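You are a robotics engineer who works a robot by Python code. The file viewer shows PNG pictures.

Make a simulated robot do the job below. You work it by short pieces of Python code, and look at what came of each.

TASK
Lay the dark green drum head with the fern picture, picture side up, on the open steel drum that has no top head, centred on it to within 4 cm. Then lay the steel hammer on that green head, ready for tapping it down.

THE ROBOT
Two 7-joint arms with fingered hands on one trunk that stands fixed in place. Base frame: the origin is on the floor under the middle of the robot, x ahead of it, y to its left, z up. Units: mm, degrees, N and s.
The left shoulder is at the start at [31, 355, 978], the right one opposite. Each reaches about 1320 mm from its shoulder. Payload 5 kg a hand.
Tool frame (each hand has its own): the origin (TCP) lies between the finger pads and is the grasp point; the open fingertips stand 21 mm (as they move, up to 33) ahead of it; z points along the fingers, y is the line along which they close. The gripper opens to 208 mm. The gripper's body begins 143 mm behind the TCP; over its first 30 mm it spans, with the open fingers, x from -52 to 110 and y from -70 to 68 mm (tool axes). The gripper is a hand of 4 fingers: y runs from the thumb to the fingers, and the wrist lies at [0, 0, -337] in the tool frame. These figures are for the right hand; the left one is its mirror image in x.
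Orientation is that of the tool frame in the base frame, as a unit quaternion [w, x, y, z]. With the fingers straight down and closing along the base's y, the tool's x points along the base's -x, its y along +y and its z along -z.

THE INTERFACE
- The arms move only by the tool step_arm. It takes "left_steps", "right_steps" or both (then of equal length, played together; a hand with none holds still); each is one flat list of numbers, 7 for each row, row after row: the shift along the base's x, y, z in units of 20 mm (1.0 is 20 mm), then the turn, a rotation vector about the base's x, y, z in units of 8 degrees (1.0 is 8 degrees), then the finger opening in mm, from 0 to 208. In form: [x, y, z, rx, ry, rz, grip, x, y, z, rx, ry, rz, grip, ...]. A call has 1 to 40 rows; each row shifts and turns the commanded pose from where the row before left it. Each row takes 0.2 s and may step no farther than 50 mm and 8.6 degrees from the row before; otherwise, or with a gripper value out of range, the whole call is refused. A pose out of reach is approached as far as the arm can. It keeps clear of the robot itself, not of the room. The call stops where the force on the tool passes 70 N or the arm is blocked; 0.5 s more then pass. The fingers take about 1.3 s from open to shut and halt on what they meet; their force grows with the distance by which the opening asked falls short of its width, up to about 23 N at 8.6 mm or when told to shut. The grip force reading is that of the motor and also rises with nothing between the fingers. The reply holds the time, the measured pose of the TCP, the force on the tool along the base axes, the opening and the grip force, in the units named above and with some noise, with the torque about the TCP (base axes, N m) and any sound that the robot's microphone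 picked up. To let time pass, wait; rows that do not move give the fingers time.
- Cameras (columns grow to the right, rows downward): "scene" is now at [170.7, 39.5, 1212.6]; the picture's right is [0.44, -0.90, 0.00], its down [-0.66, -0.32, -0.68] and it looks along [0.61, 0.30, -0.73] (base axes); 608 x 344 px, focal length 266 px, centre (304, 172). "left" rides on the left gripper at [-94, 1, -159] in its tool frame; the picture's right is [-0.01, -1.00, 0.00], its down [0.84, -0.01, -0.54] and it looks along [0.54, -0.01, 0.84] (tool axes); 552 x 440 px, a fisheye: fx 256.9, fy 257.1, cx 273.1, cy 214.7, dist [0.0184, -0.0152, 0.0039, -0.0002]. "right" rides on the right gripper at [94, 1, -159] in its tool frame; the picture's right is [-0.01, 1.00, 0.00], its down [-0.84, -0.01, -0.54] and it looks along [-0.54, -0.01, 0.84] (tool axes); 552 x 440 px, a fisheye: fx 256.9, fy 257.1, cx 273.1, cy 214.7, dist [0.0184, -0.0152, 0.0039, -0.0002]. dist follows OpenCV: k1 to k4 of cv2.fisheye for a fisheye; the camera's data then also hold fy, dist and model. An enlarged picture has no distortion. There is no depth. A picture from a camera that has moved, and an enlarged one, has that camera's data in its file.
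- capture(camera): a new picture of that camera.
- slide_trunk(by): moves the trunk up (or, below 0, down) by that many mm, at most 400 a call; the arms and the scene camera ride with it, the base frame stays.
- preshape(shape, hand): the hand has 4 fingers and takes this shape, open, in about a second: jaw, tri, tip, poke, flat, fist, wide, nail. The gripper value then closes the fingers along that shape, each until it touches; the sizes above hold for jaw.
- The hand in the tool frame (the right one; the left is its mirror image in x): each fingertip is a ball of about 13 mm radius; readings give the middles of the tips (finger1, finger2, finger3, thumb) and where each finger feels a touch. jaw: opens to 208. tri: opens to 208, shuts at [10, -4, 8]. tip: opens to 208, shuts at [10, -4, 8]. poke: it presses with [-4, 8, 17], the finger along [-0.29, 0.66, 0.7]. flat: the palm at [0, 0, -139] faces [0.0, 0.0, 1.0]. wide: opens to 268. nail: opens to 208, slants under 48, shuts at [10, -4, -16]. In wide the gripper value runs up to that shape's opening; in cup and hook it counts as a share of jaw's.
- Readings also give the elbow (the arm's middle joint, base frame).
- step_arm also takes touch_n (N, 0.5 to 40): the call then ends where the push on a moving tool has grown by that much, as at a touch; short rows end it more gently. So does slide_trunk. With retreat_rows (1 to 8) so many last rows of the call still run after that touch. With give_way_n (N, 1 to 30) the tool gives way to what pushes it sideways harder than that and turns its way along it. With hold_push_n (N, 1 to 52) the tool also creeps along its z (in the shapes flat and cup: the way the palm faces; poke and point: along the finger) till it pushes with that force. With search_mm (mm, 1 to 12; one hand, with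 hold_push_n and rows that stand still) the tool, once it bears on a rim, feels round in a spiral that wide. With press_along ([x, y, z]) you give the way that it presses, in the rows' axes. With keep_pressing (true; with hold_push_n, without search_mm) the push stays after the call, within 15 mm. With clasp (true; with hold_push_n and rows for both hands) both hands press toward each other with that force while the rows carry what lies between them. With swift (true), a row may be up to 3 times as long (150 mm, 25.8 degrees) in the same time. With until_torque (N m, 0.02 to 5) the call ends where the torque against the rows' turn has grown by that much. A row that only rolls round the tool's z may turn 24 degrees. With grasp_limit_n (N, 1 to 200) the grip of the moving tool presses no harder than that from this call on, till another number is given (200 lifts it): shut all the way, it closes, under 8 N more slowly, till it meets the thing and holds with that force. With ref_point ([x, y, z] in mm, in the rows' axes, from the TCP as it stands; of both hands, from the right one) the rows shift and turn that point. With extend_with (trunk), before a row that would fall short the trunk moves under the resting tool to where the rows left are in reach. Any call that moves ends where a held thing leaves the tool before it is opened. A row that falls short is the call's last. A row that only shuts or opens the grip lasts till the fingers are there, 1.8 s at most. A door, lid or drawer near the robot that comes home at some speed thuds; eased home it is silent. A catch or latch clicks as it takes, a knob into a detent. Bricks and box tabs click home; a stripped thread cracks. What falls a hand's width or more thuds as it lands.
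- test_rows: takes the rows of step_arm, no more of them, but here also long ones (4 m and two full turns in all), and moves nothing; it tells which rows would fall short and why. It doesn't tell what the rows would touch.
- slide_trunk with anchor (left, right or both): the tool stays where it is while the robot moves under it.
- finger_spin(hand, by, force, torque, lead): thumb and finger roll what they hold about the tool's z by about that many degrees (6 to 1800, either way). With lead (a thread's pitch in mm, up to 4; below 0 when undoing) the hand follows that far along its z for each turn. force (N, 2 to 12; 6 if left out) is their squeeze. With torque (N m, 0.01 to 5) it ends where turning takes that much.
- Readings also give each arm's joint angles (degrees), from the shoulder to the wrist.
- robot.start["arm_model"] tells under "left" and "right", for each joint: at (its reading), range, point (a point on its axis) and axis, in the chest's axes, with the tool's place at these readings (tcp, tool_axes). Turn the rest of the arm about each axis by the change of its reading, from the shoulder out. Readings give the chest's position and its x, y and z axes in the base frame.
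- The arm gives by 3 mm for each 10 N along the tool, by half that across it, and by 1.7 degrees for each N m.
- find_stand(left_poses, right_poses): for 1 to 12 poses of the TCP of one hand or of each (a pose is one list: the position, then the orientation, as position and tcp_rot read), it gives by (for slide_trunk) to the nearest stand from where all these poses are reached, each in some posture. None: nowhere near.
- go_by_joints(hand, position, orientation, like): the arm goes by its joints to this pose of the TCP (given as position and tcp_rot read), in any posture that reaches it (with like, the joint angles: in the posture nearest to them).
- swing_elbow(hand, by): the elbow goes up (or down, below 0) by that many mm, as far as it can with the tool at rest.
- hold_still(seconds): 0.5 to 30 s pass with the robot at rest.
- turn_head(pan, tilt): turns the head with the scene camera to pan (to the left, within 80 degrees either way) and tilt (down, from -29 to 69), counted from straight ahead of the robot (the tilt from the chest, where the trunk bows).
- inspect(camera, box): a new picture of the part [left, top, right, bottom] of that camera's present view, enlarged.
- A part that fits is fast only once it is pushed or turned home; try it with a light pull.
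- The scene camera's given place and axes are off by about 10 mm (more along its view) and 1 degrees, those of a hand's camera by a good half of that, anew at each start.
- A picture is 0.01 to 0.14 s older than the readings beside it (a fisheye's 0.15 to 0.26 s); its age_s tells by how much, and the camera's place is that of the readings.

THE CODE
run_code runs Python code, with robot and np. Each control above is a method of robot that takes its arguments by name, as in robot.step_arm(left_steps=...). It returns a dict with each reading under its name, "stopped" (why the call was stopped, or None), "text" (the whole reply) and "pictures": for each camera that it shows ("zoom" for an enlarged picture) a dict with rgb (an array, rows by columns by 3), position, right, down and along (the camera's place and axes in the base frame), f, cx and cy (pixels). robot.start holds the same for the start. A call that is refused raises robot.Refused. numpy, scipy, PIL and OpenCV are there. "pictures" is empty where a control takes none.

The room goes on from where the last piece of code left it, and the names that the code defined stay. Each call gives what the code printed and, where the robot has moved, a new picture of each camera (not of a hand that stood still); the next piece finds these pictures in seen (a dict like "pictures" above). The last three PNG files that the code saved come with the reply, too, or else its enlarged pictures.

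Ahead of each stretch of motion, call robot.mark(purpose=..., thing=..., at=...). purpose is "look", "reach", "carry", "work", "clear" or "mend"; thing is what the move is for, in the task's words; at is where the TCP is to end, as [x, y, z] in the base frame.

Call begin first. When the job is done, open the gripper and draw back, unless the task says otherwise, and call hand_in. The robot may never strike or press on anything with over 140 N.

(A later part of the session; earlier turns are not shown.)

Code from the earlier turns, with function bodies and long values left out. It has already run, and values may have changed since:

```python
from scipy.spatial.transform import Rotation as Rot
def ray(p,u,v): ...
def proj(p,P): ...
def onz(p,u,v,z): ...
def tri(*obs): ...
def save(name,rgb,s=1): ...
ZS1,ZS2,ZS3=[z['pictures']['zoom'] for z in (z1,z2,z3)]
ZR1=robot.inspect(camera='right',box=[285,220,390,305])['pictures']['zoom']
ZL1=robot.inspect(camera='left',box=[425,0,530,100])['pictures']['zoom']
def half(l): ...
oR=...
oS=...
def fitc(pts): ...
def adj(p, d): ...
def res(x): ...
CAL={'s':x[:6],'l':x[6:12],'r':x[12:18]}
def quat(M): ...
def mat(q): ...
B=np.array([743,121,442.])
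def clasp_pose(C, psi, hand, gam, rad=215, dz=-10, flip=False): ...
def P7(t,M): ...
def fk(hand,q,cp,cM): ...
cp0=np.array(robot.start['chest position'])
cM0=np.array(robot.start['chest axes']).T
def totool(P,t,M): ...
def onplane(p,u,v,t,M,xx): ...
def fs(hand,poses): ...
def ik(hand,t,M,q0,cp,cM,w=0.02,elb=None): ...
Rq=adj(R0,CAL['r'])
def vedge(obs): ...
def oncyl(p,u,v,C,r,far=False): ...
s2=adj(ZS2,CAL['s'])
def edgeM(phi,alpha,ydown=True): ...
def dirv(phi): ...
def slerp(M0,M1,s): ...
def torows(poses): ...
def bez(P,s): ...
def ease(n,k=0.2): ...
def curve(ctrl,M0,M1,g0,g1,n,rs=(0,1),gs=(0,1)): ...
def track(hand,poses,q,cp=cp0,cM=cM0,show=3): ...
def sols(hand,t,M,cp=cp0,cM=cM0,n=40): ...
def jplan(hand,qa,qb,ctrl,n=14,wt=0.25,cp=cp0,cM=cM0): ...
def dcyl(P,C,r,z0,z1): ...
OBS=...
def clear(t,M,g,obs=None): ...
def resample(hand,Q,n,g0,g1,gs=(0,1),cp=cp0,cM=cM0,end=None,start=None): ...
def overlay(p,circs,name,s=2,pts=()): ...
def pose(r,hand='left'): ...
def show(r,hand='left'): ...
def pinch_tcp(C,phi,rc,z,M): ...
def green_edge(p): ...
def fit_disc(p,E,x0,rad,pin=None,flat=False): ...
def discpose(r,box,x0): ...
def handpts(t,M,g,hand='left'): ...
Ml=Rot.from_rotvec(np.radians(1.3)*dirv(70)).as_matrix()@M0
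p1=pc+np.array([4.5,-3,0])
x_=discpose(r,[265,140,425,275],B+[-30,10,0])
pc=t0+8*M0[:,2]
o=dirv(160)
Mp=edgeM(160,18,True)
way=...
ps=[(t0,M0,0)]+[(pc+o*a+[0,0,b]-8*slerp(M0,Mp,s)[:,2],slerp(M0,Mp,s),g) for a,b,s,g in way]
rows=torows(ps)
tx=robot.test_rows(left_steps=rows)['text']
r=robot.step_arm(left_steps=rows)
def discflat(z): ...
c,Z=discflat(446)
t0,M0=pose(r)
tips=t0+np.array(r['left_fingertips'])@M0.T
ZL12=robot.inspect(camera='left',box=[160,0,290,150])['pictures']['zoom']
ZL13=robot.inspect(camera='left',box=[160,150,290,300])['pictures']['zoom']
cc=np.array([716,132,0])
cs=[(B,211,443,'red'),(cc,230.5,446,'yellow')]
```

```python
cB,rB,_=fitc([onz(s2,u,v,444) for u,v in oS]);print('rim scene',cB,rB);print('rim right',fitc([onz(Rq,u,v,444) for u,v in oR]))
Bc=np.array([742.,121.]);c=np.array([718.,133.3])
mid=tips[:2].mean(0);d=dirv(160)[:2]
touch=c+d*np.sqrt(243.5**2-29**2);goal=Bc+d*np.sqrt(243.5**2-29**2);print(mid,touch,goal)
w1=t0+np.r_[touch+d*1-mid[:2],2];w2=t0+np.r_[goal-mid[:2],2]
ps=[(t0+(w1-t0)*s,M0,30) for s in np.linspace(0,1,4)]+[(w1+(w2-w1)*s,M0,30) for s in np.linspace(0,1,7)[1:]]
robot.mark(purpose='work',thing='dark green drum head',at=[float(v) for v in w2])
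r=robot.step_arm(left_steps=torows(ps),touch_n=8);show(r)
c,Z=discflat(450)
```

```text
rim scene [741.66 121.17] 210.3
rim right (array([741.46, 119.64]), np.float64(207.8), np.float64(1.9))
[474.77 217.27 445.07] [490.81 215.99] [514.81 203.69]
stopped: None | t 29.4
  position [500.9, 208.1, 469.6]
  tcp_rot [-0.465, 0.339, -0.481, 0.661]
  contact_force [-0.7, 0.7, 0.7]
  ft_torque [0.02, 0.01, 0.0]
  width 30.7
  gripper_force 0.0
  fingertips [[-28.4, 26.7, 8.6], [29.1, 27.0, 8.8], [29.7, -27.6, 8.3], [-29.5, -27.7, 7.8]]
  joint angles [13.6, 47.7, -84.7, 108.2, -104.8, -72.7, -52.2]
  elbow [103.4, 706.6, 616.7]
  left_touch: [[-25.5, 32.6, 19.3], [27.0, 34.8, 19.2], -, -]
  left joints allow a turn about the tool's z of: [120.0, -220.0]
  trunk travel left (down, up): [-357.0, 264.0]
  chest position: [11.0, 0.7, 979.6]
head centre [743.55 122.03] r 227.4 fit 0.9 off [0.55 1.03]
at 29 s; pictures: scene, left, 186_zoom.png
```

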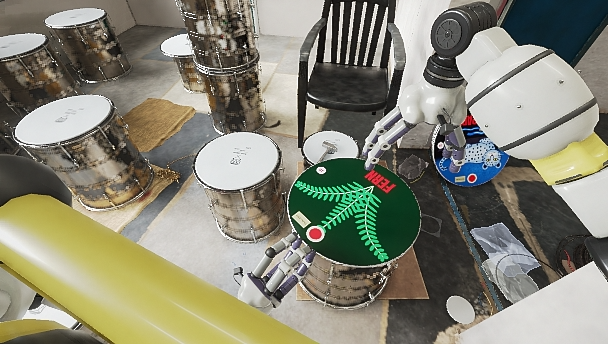

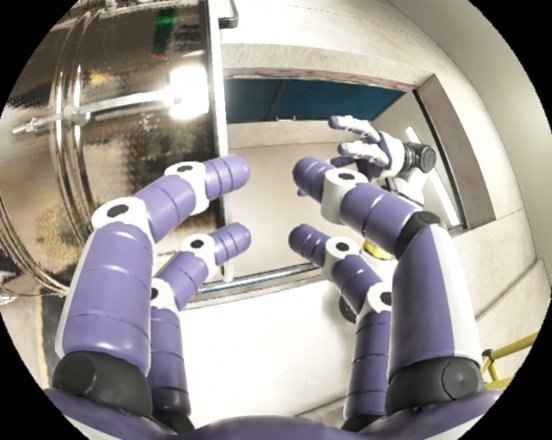

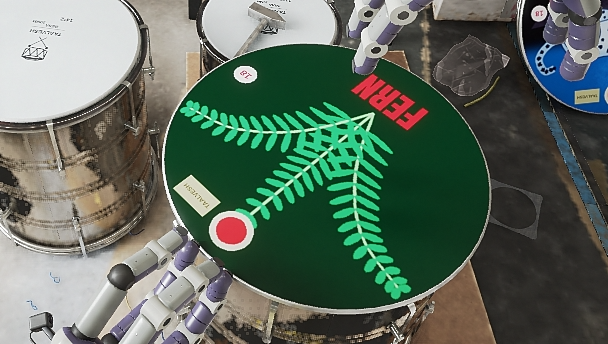

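```python
s3=adj(ZS3,CAL['s']);r1=adj(ZR1,CAL['r']);l1=adj(ZL1,CAL['l'])
print('logo text',tri((s3,358,115),(r1,185,375)),tri((s3,325,127),(r1,223,355),(l1,487,12)))
print('head bottom corner',tri((s3,259,150),(r1,322,316),(l1,351,110)))
for nm,p,q in (('scene',s3,[(205,278),(250,226),(298,165)]),('right',r1,[(449,112),(360,203),(279,296)]),('left',l1,[(153,428),(270,302),(393,162)])):
    print(nm,[onz(p,u,v,z) for (u,v),z in zip(q,(336,339,342))])
print('handle dia',np.linalg.norm(np.cross(ray(r1,352,195),ray(r1,367,210)))*640)
HN=np.array([1075,345.5,345.])
def hamM(head,lean,camfar=True):
    h=dirv(head);a=np.radians(lean);z=h*np.sin(a)+[0,0,-np.cos(a)];far=h*np.cos(a)+[0,0,np.sin(a)]
    x=-far if camfar else far
    return np.stack([x,np.cross(z,x),z],1),far
qc=np.array(r['left_joint angles']);print(qc)
for lean in (25,30):
  for cf in (True,False):
    M,far=hamM(-7.2,lean,cf);t=HN+29*far-8*M[:,2]
    print(lean,cf,t,robot.find_stand(left_poses=[P7(t,M)])['by'],clear(t,M,40))
    for q in sols('left',t,M,n=14):print('   ',q.round(),fk('left',q,cp0,cM0)[2][3].round())
```

```text
logo text (array([1156.56,  316.79,  354.31]), [1.5053825865546149, 1.5053825865545798]) (array([1153.86,  345.99,  330.67]), [1.8083996573038748, 1.6520274274420559, 0.9888351603779613])
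head bottom corner (array([1098.63,  384.68,  332.66]), [0.8221655749573045, 1.0454720640307056, 0.596582890409605])
scene [array([935.06, 361.21, 336.  ]), array([1002.08,  351.29,  339.  ]), array([1085.02,  342.8 ,  342.  ])]
right [array([937.82, 363.79, 336.  ]), array([1009.43,  352.56,  339.  ]), array([1087.93,  345.7 ,  342.  ])]
left [array([933.05, 363.99, 336.  ]), array([1020.36,  349.28,  339.  ]), array([1090.94,  341.64,  342.  ])]
handle dia 10.077641143576807
[  13.6   47.7  -84.7  108.2 -104.8  -72.7  -52.2]
25 True [1097.72  342.63  364.51] -300.0 {'disc': 88, 'supp': 138, 'open': 91, 'nl': 843, 'small': -3, 'h93': 229, 'h138': 368, 'h183': 467, 'h228': 494}
    [  64.    3.  -16.   23. -162.   58.  -95.] [494. 375. 763.]
    [ 68.  10. -58.  23.  54. -53.  94.] [502. 410. 788.]
    [  68.   -9.   57.   23.  135.   55. -111.] [502. 307. 787.]
    [ 70. -10.  67.  23. -54. -53.  67.] [505. 302. 795.]
    [ 73.  11. -84.  23.  77. -48.  96.] [510. 419. 812.]
    [  79.   10. -116.   23.  -72.   42.  -84.] [520. 413. 843.]
    [  80.   -9.  123.   23. -107.  -42.   64.] [523. 307. 849.]
25 False [1097.72  342.63  364.51] -300.0 {'disc': 75, 'supp': 122, 'open': 83, 'nl': 839, 'small': -3, 'h93': 181, 'h138': 343, 'h183': 458, 'h228': 494}
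    [ 64.   5. -25.  23.  25. -57. -93.] [495. 384. 766.]
    [ 64.  -4.  25.  23. 162.  58.  75.] [495. 332. 766.]
    [  66.   -8.   45.   23.  -35.  -56. -109.] [499. 315. 777.]
    [ 67.   9. -52.  23.  49. -54. -87.] [501. 406. 783.]
    [ 69.  -9.  63.  23. 130.  54.  68.] [504. 304. 792.]
    [ 75.  11. -96.  23.  89. -46. -83.] [514. 419. 824.]
    [ 80.  -9. 125.  23.  71.  42.  65.] [523. 308. 850.]
30 True [1095.95  342.85  366.43] -300.0 {'disc': 76, 'supp': 126, 'open': 80, 'nl': 814, 'small': -3, 'h93': 211, 'h138': 340, 'h183': 442, 'h228': 482}
    [ 57.  -7.  24.  37. -14. -59.  72.] [463. 309. 709.]
    [ 61. -13.  48.  37. -32. -56.  63.] [473. 269. 737.]
    [  67.   17.  -69.   37. -122.   48.  -76.] [484. 473. 774.]
    [ 76.  18. -99.  37.  82. -40. 109.] [504. 479. 830.]
30 False [1095.95  342.85  366.43] -300.0 {'disc': 67, 'supp': 113, 'open': 75, 'nl': 814, 'small': -3, 'h93': 169, 'h138': 333, 'h183': 442, 'h228': 482}
    [  63.   15.  -54.   37. -133.   52.  100.] [475. 459. 748.]
    [ 64.  16. -60.  37.  51. -51. -78.] [479. 466. 758.]
    [ 69. -17.  77.  37. 126.  50.  55.] [491. 243. 788.]
    [  71.   18.  -84.   37. -110.   44.  107.] [494. 479. 801.]
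    [  84.   14. -131.   37.  -67.   30.  107.] [524. 452. 884.]
    [  87.   11. -145.   37.  -49.   26.  101.] [531. 431. 903.]
    [ 87. -10. 145.  37.  65.  29.  52.] [532. 289. 903.]
at 29 s; pictures: scene
```

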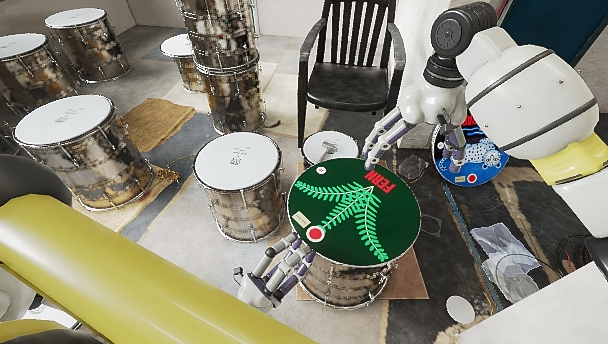

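```python
t0,M0=pose(r)
OBS['disc']=(B,231,442,451);OBS['supp']=(np.array([772,650,0]),200,0,422);OBS['small']=([1110,340],160,0,353)
HN=np.array([1077.5,345,345.])
Mh,far=hamM(-7.2,32,True);tg=HN+29*far-8*Mh[:,2];preh=tg+np.array([-15,2,65.])
cpn=np.array(r['chest position']);cMn=np.array(r['chest axes']).T
qb,e=ik('left',preh,Mh,np.array([67,20,-69,45,-120,48,-76.]),cpn,cMn);print(qb,e)
tb=t0+dirv(160)*18+[0,0,8]
qa,e=ik('left',tb,M0,qc,cpn,cMn)
Q=jplan('left',qa,qb,[tb,tb+[-30,60,170],[640,370,680],[960,365,600],preh],wt=0.25,cp=cpn,cM=cMn)
for q in Q[::2]:
    t,M,P=fk('left',q,cpn,cMn);print(q.round(),t.round(),'elb',P[3].round(),'wr',P[5].round())
ps=[(t0,M0,30),(t0*.6+tb*.4,M0,30)]+resample('left',Q,28,30,44,cp=cpn,cM=cMn,start=(tb,M0),end=(preh,Mh))
tRn,MRn=pose(r,'right');RP,Rr=handpts(tRn,MRn,208,'right')
def rclear(t,M,g):
    P,r_=handpts(t,M,g);return int((np.linalg.norm(P[:,None]-RP[None],axis=2)-r_[:,None]-Rr[None]).min())
for p in ps[:12]+ps[12::2]:print(p[0].round(),clear(*p,obs=['disc','supp','open','small','h138']),rclear(*p))
rows=torows(ps);print(robot.test_rows(left_steps=rows)['text'])
print(robot.test_rows(left_steps=rows+torows([(preh+(tg-preh)*s,Mh,44) for s in np.linspace(0,1,4)]))['text'])
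```

```text
[  67.74   24.47  -70.34   52.33 -125.01   52.95  -67.19] 0.0033221817375129847
[  13.   49.  -85.  110. -105.  -73.  -53.] [484. 214. 478.] elb [ 98. 715. 622.] wr [182. 322. 374.]
[  18.   61.  -84.  119. -107.  -64.  -55.] [502. 250. 553.] elb [107. 785. 712.] wr [222. 408. 451.]
[  25.   71.  -81.  122. -107.  -52.  -54.] [555. 284. 601.] elb [113. 826. 795.] wr [293. 483. 525.]
[  34.   75.  -76.  120. -107.  -34.  -52.] [645. 315. 619.] elb [125. 839. 842.] wr [393. 538. 597.]
[  44.   72.  -72.  113. -108.  -11.  -51.] [759. 338. 609.] elb [166. 829. 842.] wr [509. 558. 665.]
[  53.   61.  -69.  100. -111.   14.  -54.] [884. 351. 572.] elb [253. 786. 814.] wr [640. 535. 714.]
[  61.   45.  -69.   80. -117.   36.  -60.] [1006.  352.  507.] elb [369. 689. 789.] wr [783. 469. 731.]
[  68.   24.  -70.   52. -125.   53.  -67.] [1083.  344.  432.] elb [470. 535. 789.] wr [905. 367. 718.]
[501. 208. 470.] {'disc': -1, 'supp': 265, 'open': 16, 'small': 431, 'h138': 38} 272
[494. 211. 473.] {'disc': 5, 'supp': 268, 'open': 24, 'small': 437, 'h138': 43} 276
[484. 214. 478.] {'disc': 16, 'supp': 274, 'open': 35, 'small': 447, 'h138': 52} 281
[485. 217. 483.] {'disc': 17, 'supp': 270, 'open': 37, 'small': 447, 'h138': 52} 279
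[486. 221. 493.] {'disc': 21, 'supp': 264, 'open': 40, 'small': 447, 'h138': 53} 274
[489. 228. 507.] {'disc': 28, 'supp': 255, 'open': 47, 'small': 447, 'h138': 52} 268
[492. 236. 524.] {'disc': 34, 'supp': 246, 'open': 54, 'small': 447, 'h138': 56} 261
[498. 246. 544.] {'disc': 41, 'supp': 237, 'open': 61, 'small': 447, 'h138': 66} 253
[508. 256. 563.] {'disc': 51, 'supp': 227, 'open': 69, 'small': 442, 'h138': 77} 244
[521. 266. 579.] {'disc': 60, 'supp': 213, 'open': 76, 'small': 434, 'h138': 82} 234
[537. 276. 592.] {'disc': 66, 'supp': 199, 'open': 83, 'small': 424, 'h138': 82} 224
[557. 286. 602.] {'disc': 71, 'supp': 185, 'open': 87, 'small': 411, 'h138': 85} 213
[581. 295. 610.] {'disc': 76, 'supp': 173, 'open': 91, 'small': 396, 'h138': 92} 202
[636. 312. 618.] {'disc': 83, 'supp': 157, 'open': 97, 'small': 359, 'h138': 118} 185
[699. 327. 617.] {'disc': 89, 'supp': 135, 'open': 101, 'small': 315, 'h138': 159} 174
[769. 340. 607.] {'disc': 88, 'supp': 119, 'open': 101, 'small': 263, 'h138': 209} 172
[842. 348. 587.] {'disc': 83, 'supp': 109, 'open': 96, 'small': 207, 'h138': 238} 182
[916. 352. 558.] {'disc': 82, 'supp': 101, 'open': 97, 'small': 155, 'h138': 266} 202
[988. 352. 519.] {'disc': 71, 'supp': 100, 'open': 89, 'small': 116, 'h138': 301} 237
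[1046.  350.  475.] {'disc': 70, 'supp': 115, 'open': 90, 'small': 78, 'h138': 333} 237
[1074.  346.  445.] {'disc': 70, 'supp': 131, 'open': 90, 'small': 53, 'h138': 353} 213
[1083.  344.  432.] {'disc': 72, 'supp': 139, 'open': 91, 'small': 44, 'h138': 359} 202
every row is in reach
left fingertips at the last pose, as now bent (base frame): [[1114.0, 369.0, 441.0], [1066.0, 375.0, 410.0], [1059.0, 321.0, 411.0], [1108.0, 315.0, 441.0]]
every row is in reach
left fingertips at the last pose, as now bent (base frame): [[1129.0, 367.0, 376.0], [1081.0, 373.0, 345.0], [1074.0, 318.0, 346.0], [1123.0, 312.0, 376.0]]
at 29 s; pictures: scene
```

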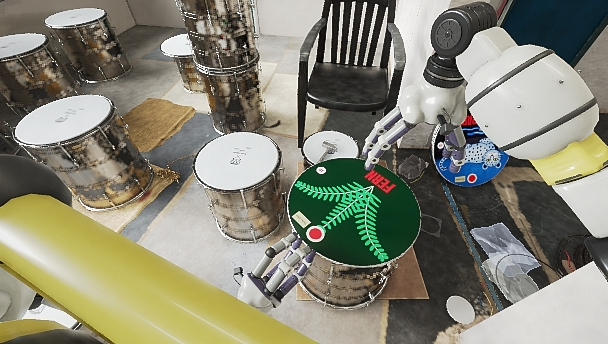

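```python
for p in ps[2:]:p[2]=30+(p[2]-30)*6/14
rows=torows(ps)
robot.mark(purpose='reach',thing='steel hammer',at=[float(v) for v in tg])
r=robot.step_arm(left_steps=rows);show(r);print(r['right_elbow'])
ZH=robot.inspect(camera='left',box=[190,110,360,280])['pictures']['zoom']
ZH2=robot.inspect(camera='left',box=[150,150,400,400])['pictures']['zoom']
```

```text
stopped: None | t 35.9
  position [1081.5, 346.3, 432.8]
  tcp_rot [0.276, 0.06, 0.959, -0.017]
  contact_force [1.1, -0.6, -0.2]
  ft_torque [0.01, -0.02, -0.01]
  width 35.5
  gripper_force 0.2
  fingertips [[-28.9, 30.7, 9.7], [28.8, 31.2, 9.2], [28.8, -31.4, 9.0], [-29.4, -31.1, 7.7]]
  joint angles [69.8, 25.3, -75.2, 52.6, -121.8, 51.3, -65.8]
  elbow [475.2, 540.7, 801.8]
  left joints allow a turn about the tool's z of: [110.0, -260.0]
  trunk travel left (down, up): [-357.0, 264.0]
  chest position: [11.0, 0.1, 976.9]
[526.2, -352.0, 847.3]
at 36 s; pictures: scene, left, 197_zoom.png, 198_zoom.png
```

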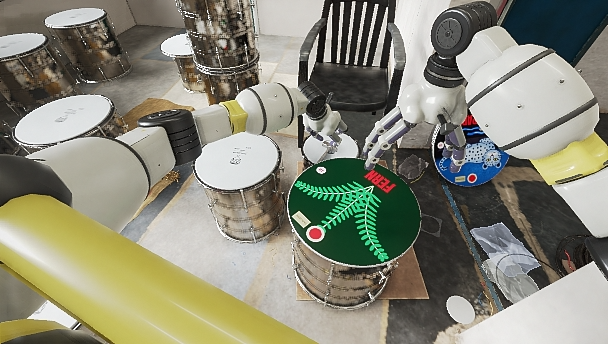

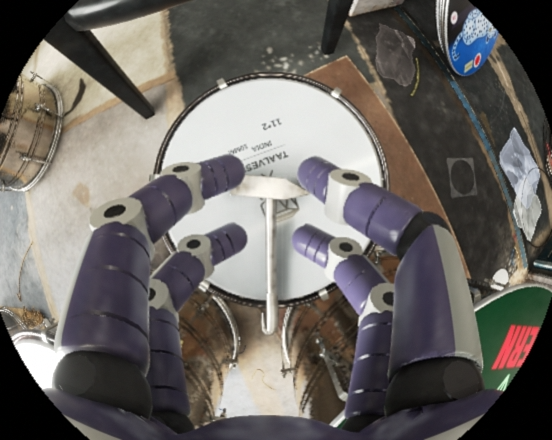

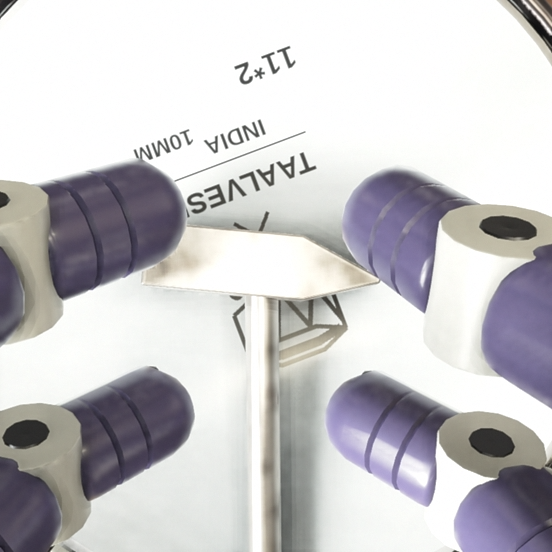

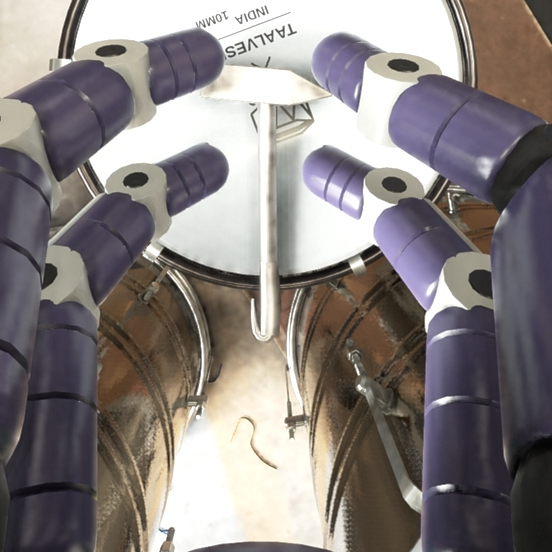

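```python
t0,M0=pose(r)
for nm,f in (('raw',lambda p:p),('cal',lambda p:adj(p,CAL['l']))):
    p=f(ZH);p2=f(ZH2)
    print(nm,'face at neck',onz(p,265,296,352.5),'far face',onz(p,265,233,352.5),'corner',onz(p,141,284,352.5),'peen',onz(p,380,282,352.5))
    print('  handle',onz(p,265,330,341),onz(p,266,540,339),onz(p2,269,330,336),'dia',np.linalg.norm(onz(p,251,400,341)-onz(p,280,400,341)))
    tips=t0+np.array(r['left_fingertips'])@M0.T;print('  tips px',proj(p,tips))
print('corner tri',tri((adj(ZH,CAL['l']),141,284),(s3,259,133),(r1,329,341),(l1,396,77)))
print('text tri',tri((adj(ZH,CAL['l']),235,137),(s3,325,127),(r1,223,355),(l1,487,12)))
```

```text
raw face at neck [1091.85  347.22  352.5 ] far face [1113.55  344.7   352.5 ] corner [1100.92  389.45  352.5 ] peen [1092.08  306.97  352.5 ]
  handle [1080.23  348.56  341.  ] [1003.89  357.06  339.  ] [942.33 364.15 336.  ] dia 10.51789395998111
  tips px [[143.03 190.09]
 [157.48 392.66]
 [387.6  395.1 ]
 [411.26 194.07]]
cal face at neck [1094.11  342.84  352.5 ] far face [1115.69  340.46  352.5 ] corner [1102.86  384.84  352.5 ] peen [1094.59  302.8   352.5 ]
  handle [1082.56  344.05  341.  ] [1006.61  352.04  339.  ] [945.4  358.71 336.  ] dia 10.45776898051351
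  tips px [[126.25 199.84]
 [141.7  402.72]
 [373.6  406.43]
 [396.72 205.78]]
corner tri (array([1100.92,  384.85,  351.13]), [2.0643992608415997, 1.6207169441157043, 1.1675888686966385, 1.9252853622844257])
text tri (array([1154.79,  346.42,  330.06]), [1.1236573919323913, 1.9832778620911122, 1.6603143060395773, 1.1009572281591846])
at 36 s; pictures: none, as the robot has not moved
```

```python
HN=np.array([1076,345.4,353.])
Mh,far=hamM(-6.6,32,True);t1=HN+29*far-8.5*Mh[:,2]
ps=curve([t0,t1+[0,0,30],t1],M0,Mh,36,30,6)
r=robot.step_arm(left_steps=torows(ps));show(r)
if r['stopped'] is None:
    t0,M0=pose(r);e=t1-t0;print('err',e)
    r=robot.step_arm(left_steps=[e[0]/40,e[1]/40,-2/20,0,0,0,30]*2+[0,0,-1.5/20,0,0,0,30]*6,touch_n=2.5);show(r)
t0,M0=pose(r);print(t0+np.array(r['left_fingertips'])@M0.T)
ZH3=robot.inspect(camera='left',box=[200,160,340,300])['pictures']['zoom']
```

```text
stopped: None | t 37.6
  position [1098.0, 342.7, 376.6]
  tcp_rot [0.271, 0.054, 0.961, -0.015]
  contact_force [-0.3, -0.3, 0.2]
  ft_torque [-0.04, -0.01, 0.01]
  width 31.9
  gripper_force 0.1
  fingertips [[-28.5, 28.0, 8.3], [29.0, 27.9, 8.6], [29.6, -28.2, 8.4], [-28.4, -28.3, 8.0]]
  joint angles [68.3, 19.5, -75.2, 41.0, -120.0, 46.6, -70.7]
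  elbow [483.2, 489.3, 784.0]
  left joints allow a turn about the tool's z of: [100.0, -260.0]
  trunk travel left (down, up): [-357.0, 264.0]
  chest position: [11.0, 0.2, 976.9]
err [-2.04  0.39 -1.02]
stopped: stopped in row 8 (left hand): the force on the tool changed by as much as was asked; the commanded pose now lies on the row's line, as far along as the tool got | t 39.8
  position [1096.2, 341.8, 365.1]
  tcp_rot [0.27, 0.054, 0.961, -0.015]
  contact_force [0.1, 1.0, 2.3]
  ft_torque [0.01, 0.06, -0.02]
  width 30.6
  gripper_force 0.0
  fingertips [[-28.5, 28.0, 8.3], [29.3, 27.3, 9.3], [28.1, -28.0, 9.4], [-28.4, -28.3, 8.0]]
  joint angles [67.8, 19.0, -75.3, 40.0, -120.0, 45.8, -71.0]
  elbow [481.0, 487.6, 778.1]
  left_touch: [-, [37.1, 26.8, 24.4], [38.2, -26.6, 24.6], -]
  left joints allow a turn about the tool's z of: [100.0, -260.0]
  trunk travel left (down, up): [-356.0, 265.0]
  chest position: [10.9, 0.2, 976.9]
  stopped in row 8 (left hand): the force on the tool changed by as much as was asked; the commanded pose now lies on the row's line, as far along as the tool got
[[1127.81  366.41  372.87]
 [1079.21  371.19  341.91]
 [1074.09  316.12  342.43]
 [1121.26  310.5   373.05]]
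at 40 s; pictures: scene, left, 202_zoom.png
```

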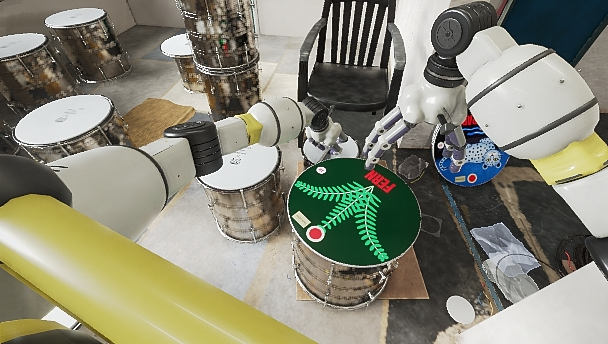

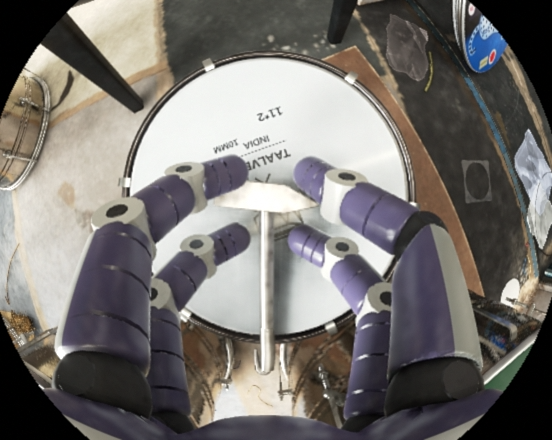

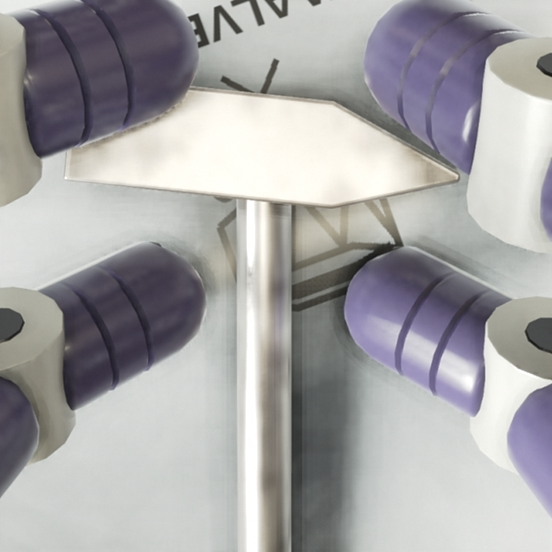

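```python
r=robot.step_arm(left_steps=[0.2/20,1.9/20,0.5/20,0,0,0,22, 0,0,0,0,0,0,0]+[0]*14);show(r)
if r['left_gripper_force']>10:
    robot.mark(purpose='carry',thing='steel hammer',at=[800,160,485])
    r=robot.step_arm(left_steps=[0,0,4/20,0,0,0,0, 0,0,8/20,0,0,0,0, -1/20,0,10/20,0,0,0,0, -2/20,0,10/20,0,0,0,0]+[0]*14);show(r)
ZH4=robot.inspect(camera='left',box=[170,160,390,400])['pictures']['zoom']
ZS12=robot.inspect(camera='scene',box=[290,105,370,175])['pictures']['zoom']
```

```text
stopped: None | t 45.5
  position [1094.6, 345.4, 368.0]
  tcp_rot [0.269, 0.054, 0.962, -0.015]
  contact_force [-0.7, 1.3, 6.3]
  ft_torque [0.03, 0.17, 0.02]
  width 16.0
  gripper_force 19.4
  fingertips [[-29.5, 7.7, 2.0], [28.8, 9.2, 3.7], [29.1, -11.2, 3.8], [-28.5, -13.5, 4.2]]
  joint angles [67.9, 19.2, -75.2, 40.0, -119.8, 46.1, -71.3]
  elbow [481.1, 490.1, 778.3]
  left_touch: [-, [31.5, 4.1, 13.5], [33.2, -5.0, 12.4], -]
  left joints allow a turn about the tool's z of: [100.0, -260.0]
  trunk travel left (down, up): [-356.0, 265.0]
  chest position: [10.7, 0.1, 976.9]
stopped: None | t 47.2
  position [1088.5, 344.6, 397.4]
  tcp_rot [0.271, 0.054, 0.961, -0.013]
  contact_force [-0.3, -0.1, 0.0]
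  ft_torque [-0.04, 0.02, -0.01]
  width 0.2
  gripper_force 0.1
  fingertips [[-29.4, 11.5, 7.9], [29.1, 11.6, 8.1], [28.6, -12.2, 8.2], [-29.2, -12.9, 8.3]]
  joint angles [68.9, 22.0, -75.7, 46.0, -121.0, 48.6, -67.8]
  elbow [479.1, 512.6, 789.9]
  left joints allow a turn about the tool's z of: [110.0, -260.0]
  trunk travel left (down, up): [-356.0, 265.0]
  chest position: [11.0, 0.2, 976.9]
at 47 s; pictures: scene, left, 206_zoom.png, 207_zoom.png
```

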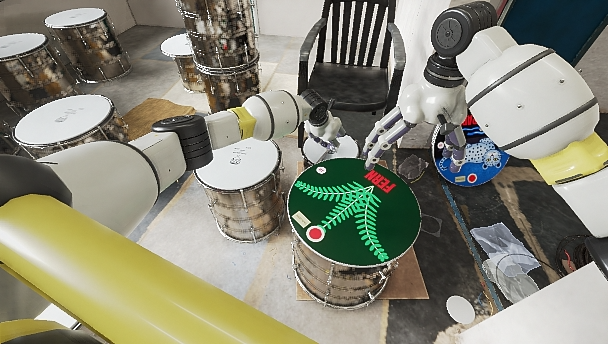

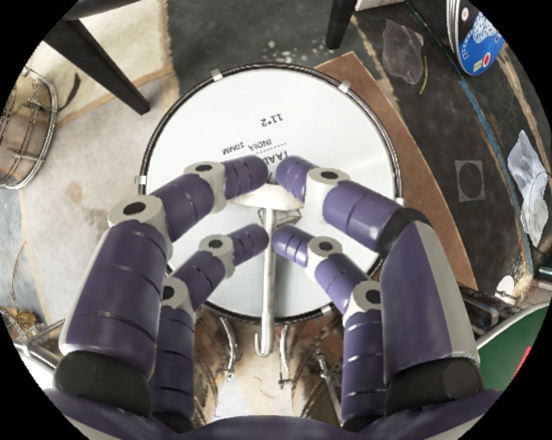

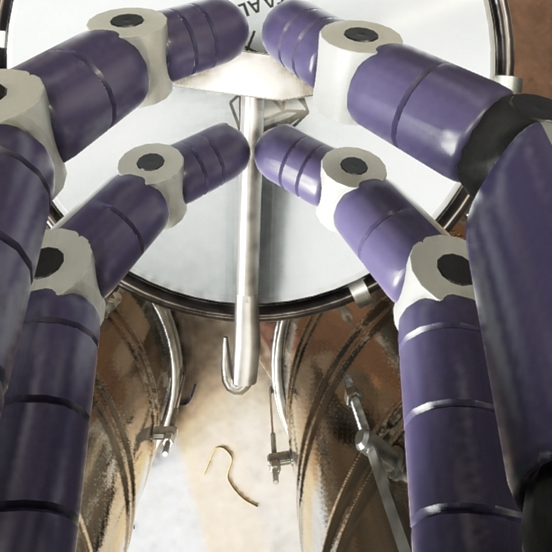

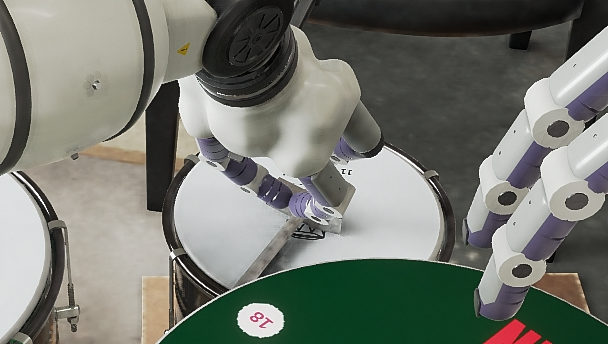

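```python
robot.mark(purpose='mend',thing='steel hammer',at=[1090,345,350])
r=robot.preshape(shape='nail',hand='left');show(r)
r=robot.step_arm(left_steps=[0,0,0,0,0,0,24]);show(r)
ZH5=robot.inspect(camera='left',box=[170,130,390,350])['pictures']['zoom']
ZS13=robot.inspect(camera='scene',box=[290,105,370,175])['pictures']['zoom']
```

```text
stopped: None | t 48.1
  position [1088.4, 344.4, 397.6]
  tcp_rot [0.271, 0.054, 0.961, -0.014]
  contact_force [0.6, -0.5, -0.4]
  ft_torque [-0.01, 0.0, -0.01]
  width 191.3
  gripper_force 0.1
  fingertips [[-29.4, 113.3, 9.7], [29.0, 112.8, 10.3], [29.5, -113.0, 9.4], [-28.5, -110.0, 11.1]]
  joint angles [68.9, 22.0, -75.7, 46.1, -121.0, 48.6, -67.9]
  elbow [479.1, 512.6, 789.9]
  trunk travel left (down, up): [-356.0, 265.0]
  chest position: [11.0, 0.2, 976.9]
stopped: None | t 51.7
  position [1088.5, 344.4, 397.5]
  tcp_rot [0.271, 0.054, 0.961, -0.013]
  contact_force [0.0, 0.9, 0.1]
  ft_torque [-0.02, -0.01, 0.02]
  width 24.7
  gripper_force 0.0
  fingertips [[-29.1, 24.1, -16.4], [29.6, 24.8, -16.1], [29.5, -24.4, -16.3], [-29.1, -24.7, -16.1]]
  joint angles [68.9, 22.0, -75.7, 46.0, -121.0, 48.6, -67.9]
  elbow [479.1, 512.6, 789.9]
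  left joints allow a turn about the tool's z of: [110.0, -260.0]
  trunk travel left (down, up): [-356.0, 265.0]
  chest position: [11.0, 0.2, 976.9]
at 52 s; pictures: scene, left, 211_zoom.png, 212_zoom.png
```

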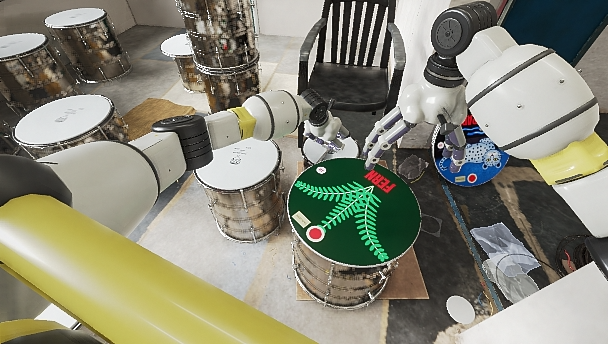

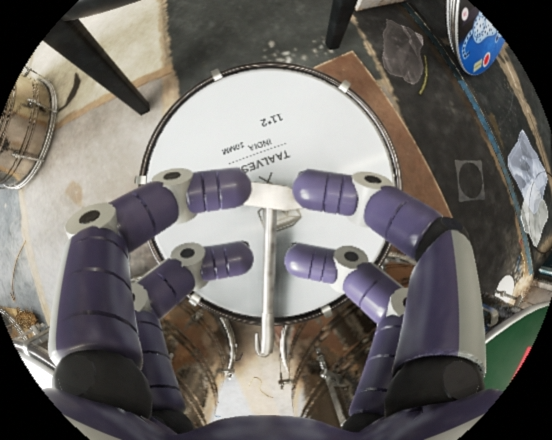

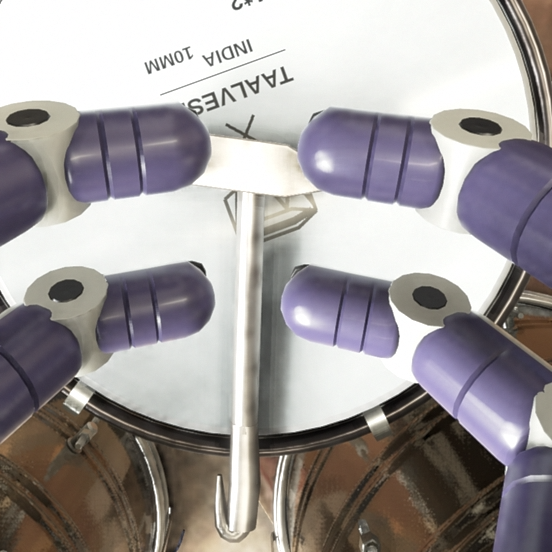

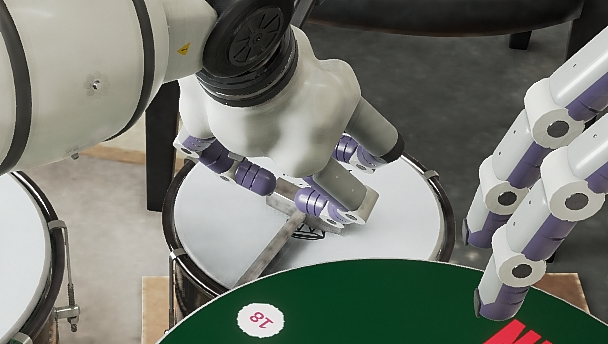

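```python
t0,M0=pose(r);p=adj(ZH5,CAL['l'])
print('face',onz(p,250,193,349),'handle',onz(p,250,230,337),onz(p,245,420,334))
tips=t0+np.array(r['left_fingertips'])@M0.T;print(tips,proj(p,tips))
ZH6=robot.inspect(camera='left',box=[225,225,315,295])['pictures']['zoom']
for lean in (30,32):
    Mh,far=hamM(-6.3,lean,True);t1=np.array([1076,345.4,336.])+29*far+16*Mh[:,2]
    print(lean,t1,robot.test_rows(left_steps=torows(curve([t0,t1],M0,Mh,24,24,6)))['text'])
    print(ik('left',t1,Mh,np.array(r['left_joint angles']),np.array(r['chest position']),np.array(r['chest axes']).T))
```

```text
face [1091.32  343.48  349.  ] handle [1074.93  345.06  337.  ] [988.87 355.55 334.  ]
[[1107.31  366.43  426.79]
 [1057.81  372.78  395.88]
 [1052.33  323.89  395.89]
 [1102.06  317.91  426.32]] [[162.91 143.13]
 [173.18 299.32]
 [318.25 301.45]
 [336.38 145.7 ]]
30 [1108.91  341.77  336.64] every row is in reach
left fingertips at the last pose, as now bent (base frame): [[1132.0, 364.0, 365.0], [1083.0, 370.0, 335.0], [1077.0, 322.0, 336.0], [1127.0, 316.0, 365.0]]
(array([  68.26,   11.17,  -72.4 ,   23.78, -115.33,   43.38,  -81.99]), np.float64(0.01832568726065017))
32 [1108.87  341.77  337.8 ] every row is in reach
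left fingertips at the last pose, as now bent (base frame): [[1131.0, 365.0, 367.0], [1082.0, 370.0, 336.0], [1077.0, 322.0, 336.0], [1126.0, 316.0, 367.0]]
(array([  67.32,   13.96,  -73.9 ,   29.48, -117.45,   41.9 ,  -77.41]), np.float64(0.009659825786947516))
at 52 s; pictures: scene, 214_zoom.png
```

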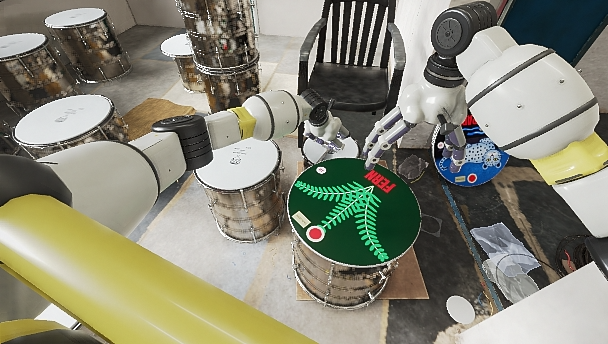

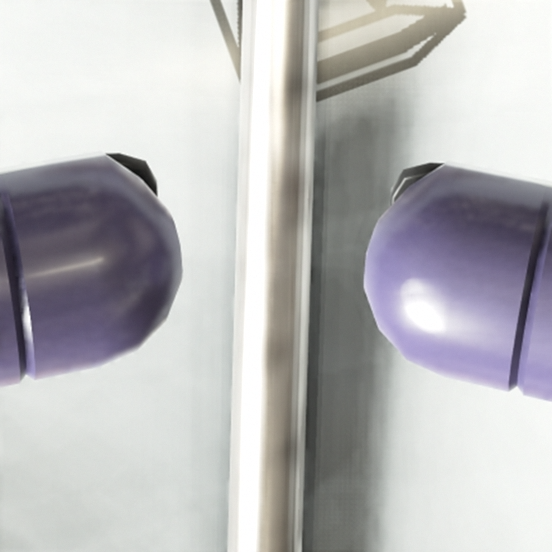

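```python
Mh,far=hamM(-6.5,31,True);t1=np.array([1075,345.6,351.])+29*far+16*Mh[:,2]
robot.mark(purpose='mend',thing='steel hammer',at=[float(v) for v in t1-[0,0,10]])
r=robot.step_arm(left_steps=torows(curve([t0,t1+[0,0,20],t1],M0,Mh,24,24,5)));show(r)
if r['stopped'] is None:
    t0,M0=pose(r);e=t1-t0;print('err',e)
    r=robot.step_arm(left_steps=[e[0]/40,e[1]/40,-2/20,0,0,0,24]*2+[0,0,-1.5/20,0,0,0,24]*7,touch_n=3);show(r)
t0,M0=pose(r);print(t0+np.array(r['left_fingertips'])@M0.T)
ZH3=robot.inspect(camera='left',box=[210,170,330,290])['pictures']['zoom']
```

```text
stopped: None | t 53.2
  position [1110.5, 341.6, 353.1]
  tcp_rot [0.268, 0.056, 0.962, -0.019]
  contact_force [-0.8, -0.4, -0.4]
  ft_torque [-0.01, 0.0, -0.02]
  width 24.7
  gripper_force 0.0
  fingertips [[-29.3, 25.1, -15.5], [28.8, 24.2, -16.6], [29.0, -24.3, -15.3], [-29.1, -24.7, -16.1]]
  joint angles [68.3, 14.0, -73.7, 29.2, -115.7, 43.5, -79.1]
  elbow [495.6, 445.3, 779.3]
  left joints allow a turn about the tool's z of: [90.0, -260.0]
  trunk travel left (down, up): [-356.0, 265.0]
  chest position: [11.0, 0.2, 976.9]
err [-2.61  0.25 -0.88]
stopped: stopped in row 8 (left hand): the force on the tool changed by as much as was asked; the commanded pose now lies on the row's line, as far along as the tool got | t 55.3
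  position [1108.4, 341.6, 342.4]
  tcp_rot [0.267, 0.056, 0.962, -0.019]
  contact_force [0.9, -0.6, 1.0]
  ft_torque [-0.03, 0.01, -0.04]
  width 24.5
  gripper_force 0.1
  fingertips [[-29.3, 25.1, -15.5], [28.8, 24.2, -16.6], [29.0, -24.3, -15.3], [-29.1, -24.7, -16.1]]
  joint angles [67.9, 13.5, -73.8, 28.1, -115.5, 42.7, -79.7]
  elbow [492.8, 438.4, 776.9]
  left_touch: [-, -, [37.2, -16.0, -3.5], -]
  left joints allow a turn about the tool's z of: [90.0, -260.0]
  trunk travel left (down, up): [-356.0, 265.0]
  chest position: [10.9, 0.3, 976.8]
  stopped in row 8 (left hand): the force on the tool changed by as much as was asked; the commanded pose now lies on the row's line, as far along as the tool got
[[1128.37  364.7   370.62]
 [1078.25  369.54  341.61]
 [1073.03  321.32  340.71]
 [1122.02  315.3   371.37]]
at 55 s; pictures: scene, left, 220_zoom.png
```

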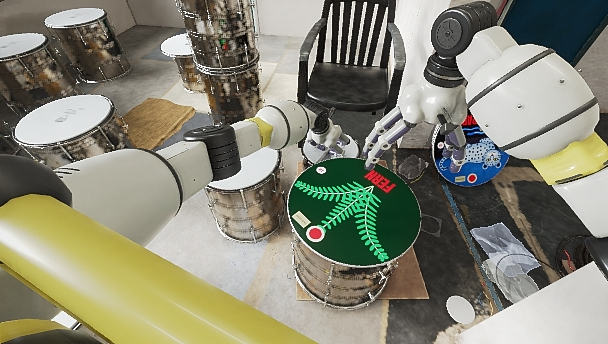

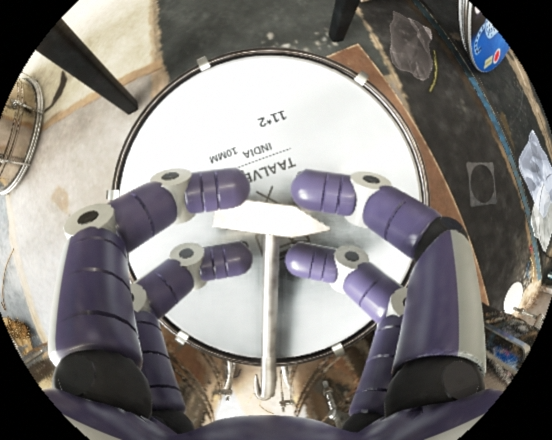

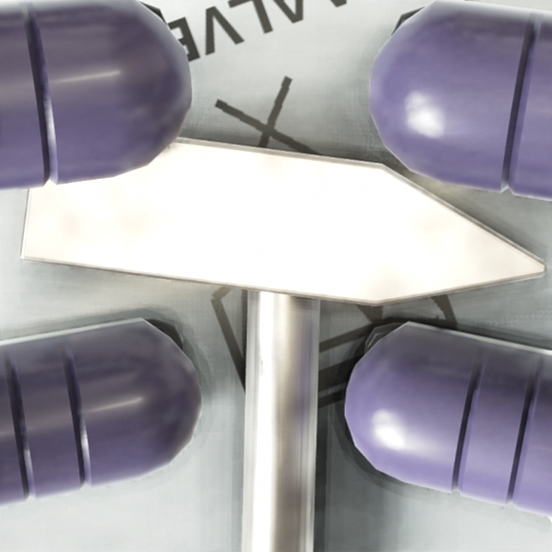

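```python
r=robot.step_arm(left_steps=[0,-1/20,0,0,0,0,24]+[0,0,0,0,0,0,24]*3,hold_push_n=3,press_along=[0,0,-1]);show(r)
r=robot.step_arm(left_steps=[0,0,0,0,0,0,0]*3,hold_push_n=3,press_along=[0,0,-1],grasp_limit_n=6);show(r)
def touches(r):
    t0,M0=pose(r);print('tips',t0+np.array(r['left_fingertips'])@M0.T)
    print(r.get('left_touch'))
touches(r)
ZH3=robot.inspect(camera='left',box=[210,170,330,290])['pictures']['zoom']
```

```text
stopped: None | t 56.2
  position [1108.4, 341.3, 342.5]
  tcp_rot [0.267, 0.055, 0.962, -0.017]
  contact_force [-0.6, 1.2, 3.2]
  ft_torque [0.04, 0.1, -0.02]
  width 24.5
  gripper_force 0.0
  fingertips [[-29.3, 25.1, -15.5], [28.8, 24.2, -16.6], [28.3, -24.8, -16.1], [-29.1, -24.7, -16.1]]
  joint angles [67.9, 13.3, -73.8, 27.9, -115.5, 42.8, -79.7]
  elbow [492.8, 438.6, 775.3]
  left_touch: [-, [36.7, 15.9, -3.4], [36.8, -15.8, -3.1], -]
  left joints allow a turn about the tool's z of: [90.0, -260.0]
  trunk travel left (down, up): [-356.0, 265.0]
  chest position: [10.8, 0.1, 976.9]
stopped: None | t 58.2
  position [1108.8, 340.9, 340.7]
  tcp_rot [0.267, 0.056, 0.962, -0.018]
  contact_force [0.3, 0.0, 3.0]
  ft_torque [0.02, 0.09, 0.01]
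  width 3.0
  gripper_force 6.1
  fingertips [[-28.9, 9.9, -16.0], [29.3, 16.7, -16.9], [29.3, -16.0, -17.1], [-29.1, -11.8, -15.9]]
  joint angles [67.9, 13.2, -73.8, 27.6, -115.4, 42.6, -79.9]
  elbow [493.3, 438.9, 775.0]
  left_touch: [-, [31.6, 6.8, -12.8], [31.7, -6.4, -12.1], -]
  left joints allow a turn about the tool's z of: [90.0, -260.0]
  trunk travel left (down, up): [-356.0, 265.0]
  chest position: [10.9, 0.1, 976.9]
tips [[1126.38  348.93  369.26]
 [1077.17  361.45  339.99]
 [1073.23  328.99  340.32]
 [1124.05  327.35  369.38]]
[None, [31.6, 6.8, -12.8], [31.7, -6.4, -12.1], None]
at 58 s; pictures: scene, left, 224_zoom.png
```

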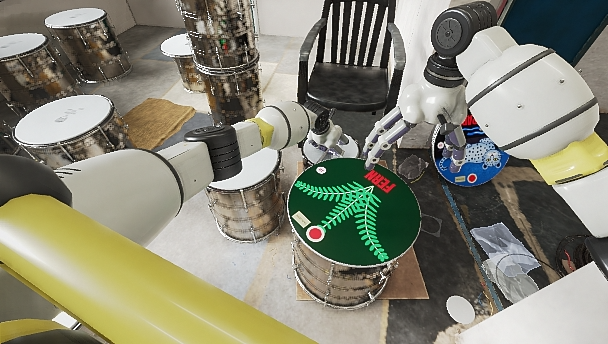

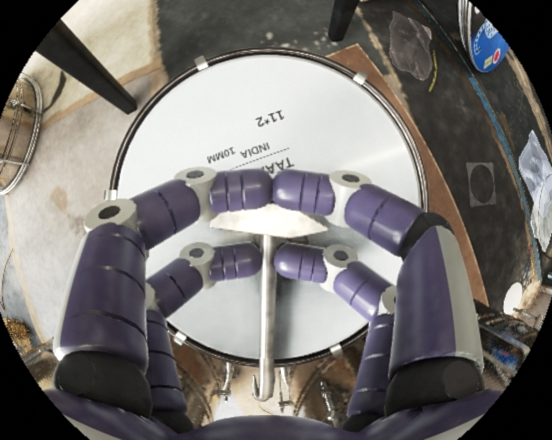

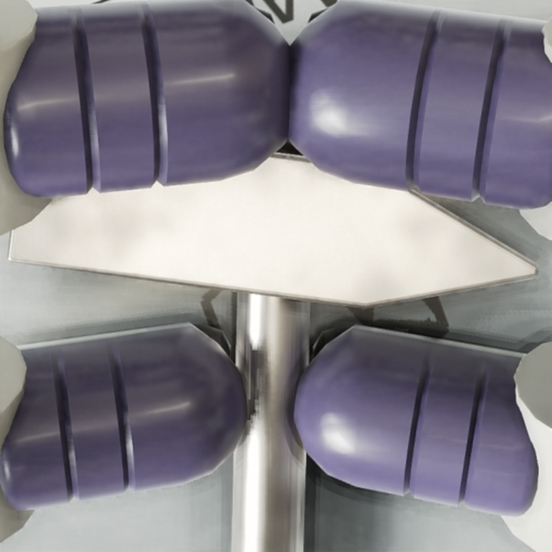

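```python
r=robot.step_arm(left_steps=[0,0,0,0,0,0,0]*2,hold_push_n=3,press_along=[0,0,-1],grasp_limit_n=14);show(r);touches(r)
ft=np.array(r['left_fingertips'])
if abs(ft[1,1]-ft[2,1])>29:
    robot.mark(purpose='carry',thing='steel hammer',at=[800,160,465])
    r=robot.step_arm(left_steps=[0,0,3/20,0,0,0,0, 0,0,6/20,0,0,0,0, -1/20,0,8/20,0,0,0,0]+[0]*14);show(r);touches(r)
ZH4=robot.inspect(camera='left',box=[170,170,390,410])['pictures']['zoom']
ZS12=robot.inspect(camera='scene',box=[290,105,370,175])['pictures']['zoom']
```

```text
stopped: None | t 58.9
  position [1108.9, 340.9, 340.4]
  tcp_rot [0.267, 0.056, 0.962, -0.018]
  contact_force [1.2, -0.7, 3.3]
  ft_torque [-0.03, 0.1, 0.0]
  width 2.1
  gripper_force 14.0
  fingertips [[-27.9, 9.6, -17.6], [28.7, 15.1, -17.2], [28.9, -15.4, -17.1], [-29.6, -11.3, -17.4]]
  joint angles [67.9, 13.1, -73.7, 27.4, -115.3, 42.6, -80.0]
  elbow [493.4, 436.2, 774.6]
  left_touch: [-, [30.7, 7.2, -15.2], [31.0, -5.2, -13.4], -]
  left joints allow a turn about the tool's z of: [90.0, -260.0]
  trunk travel left (down, up): [-356.0, 265.0]
  chest position: [10.9, 0.2, 976.9]
tips [[1124.77  348.83  369.82]
 [1077.44  359.82  340.27]
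 [1073.75  329.55  340.22]
 [1123.87  327.9   370.62]]
[None, [30.7, 7.2, -15.2], [31.0, -5.2, -13.4], None]
stopped: None | t 60.1
  position [1108.0, 341.5, 355.6]
  tcp_rot [0.27, 0.056, 0.961, -0.02]
  contact_force [0.3, 0.2, -3.9]
  ft_torque [-0.02, -0.12, -0.01]
  width 1.5
  gripper_force 14.4
  fingertips [[-27.9, 9.6, -17.6], [28.7, 15.1, -17.2], [28.2, -14.2, -17.1], [-29.6, -11.3, -17.4]]
  joint angles [68.2, 15.5, -74.5, 32.3, -116.7, 44.0, -76.7]
  elbow [492.3, 459.4, 783.5]
  left_touch: [-, [30.7, 7.2, -4.7], [29.3, -5.4, -5.5], -]
  left joints allow a turn about the tool's z of: [90.0, -260.0]
  trunk travel left (down, up): [-356.0, 265.0]
  chest position: [11.2, 0.3, 976.8]
tips [[1123.7   349.54  385.08]
 [1076.57  360.45  355.2 ]
 [1073.57  331.31  355.61]
 [1122.77  328.61  385.97]]
[None, [30.7, 7.2, -4.7], [29.3, -5.4, -5.5], None]
at 60 s; pictures: scene, left, 228_zoom.png, 229_zoom.png
```

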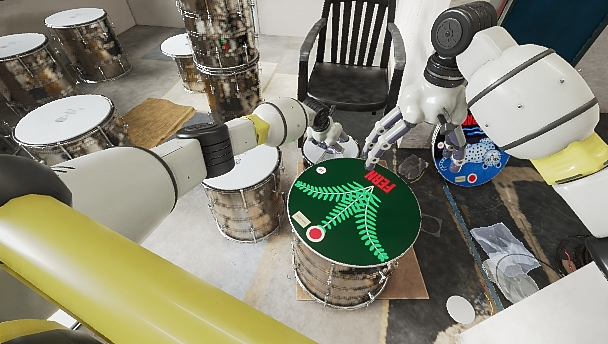

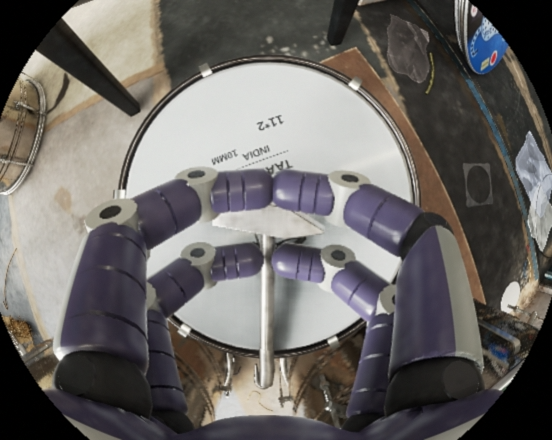

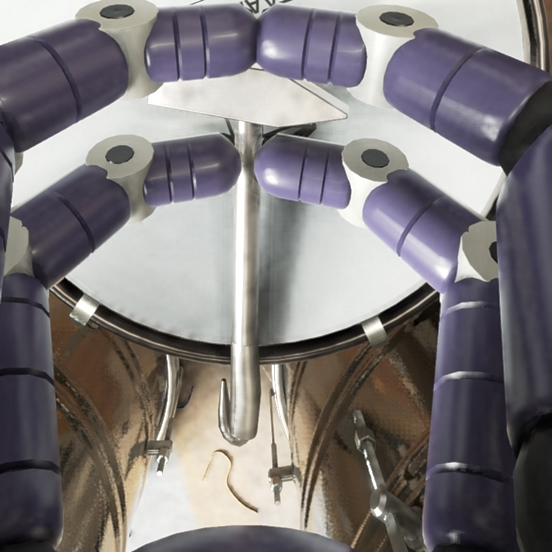

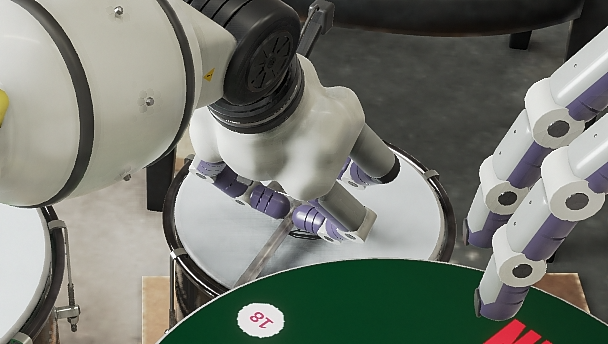

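```python
t0,M0=pose(r)
ZH7=robot.inspect(camera='left',box=[205,190,335,300])['pictures']['zoom']
ZH8=robot.inspect(camera='left',box=[225,310,315,400])['pictures']['zoom']
ZS14=robot.inspect(camera='scene',box=[305,130,350,168])['pictures']['zoom']
p=adj(ZH4,CAL['l'])
for z in (349,355,360,365):print(z,onz(p,149,104,z),onz(p,346,116,z),np.linalg.norm(onz(p,149,104,z)-onz(p,346,116,z)))
p=adj(ZH3,CAL['l']);print('before',onz(p,10,259,349),onz(p,537,271,349),np.linalg.norm(onz(p,10,259,349)-onz(p,537,271,349)))
```

```text
349 [1101.37  385.73  349.  ] [1087.91  303.19  349.  ] 83.62572583423268
355 [1101.63  384.37  355.  ] [1088.59  304.43  355.  ] 80.99481708453452
360 [1101.85  383.23  360.  ] [1089.16  305.46  360.  ] 78.80239312645277
365 [1102.07  382.1   365.  ] [1089.73  306.49  365.  ] 76.60996916837098
before [1102.64  381.99  349.  ] [1092.63  300.28  349.  ] 82.31853773326777
at 60 s; pictures: 231_zoom.png, 232_zoom.png, 233_zoom.png
```

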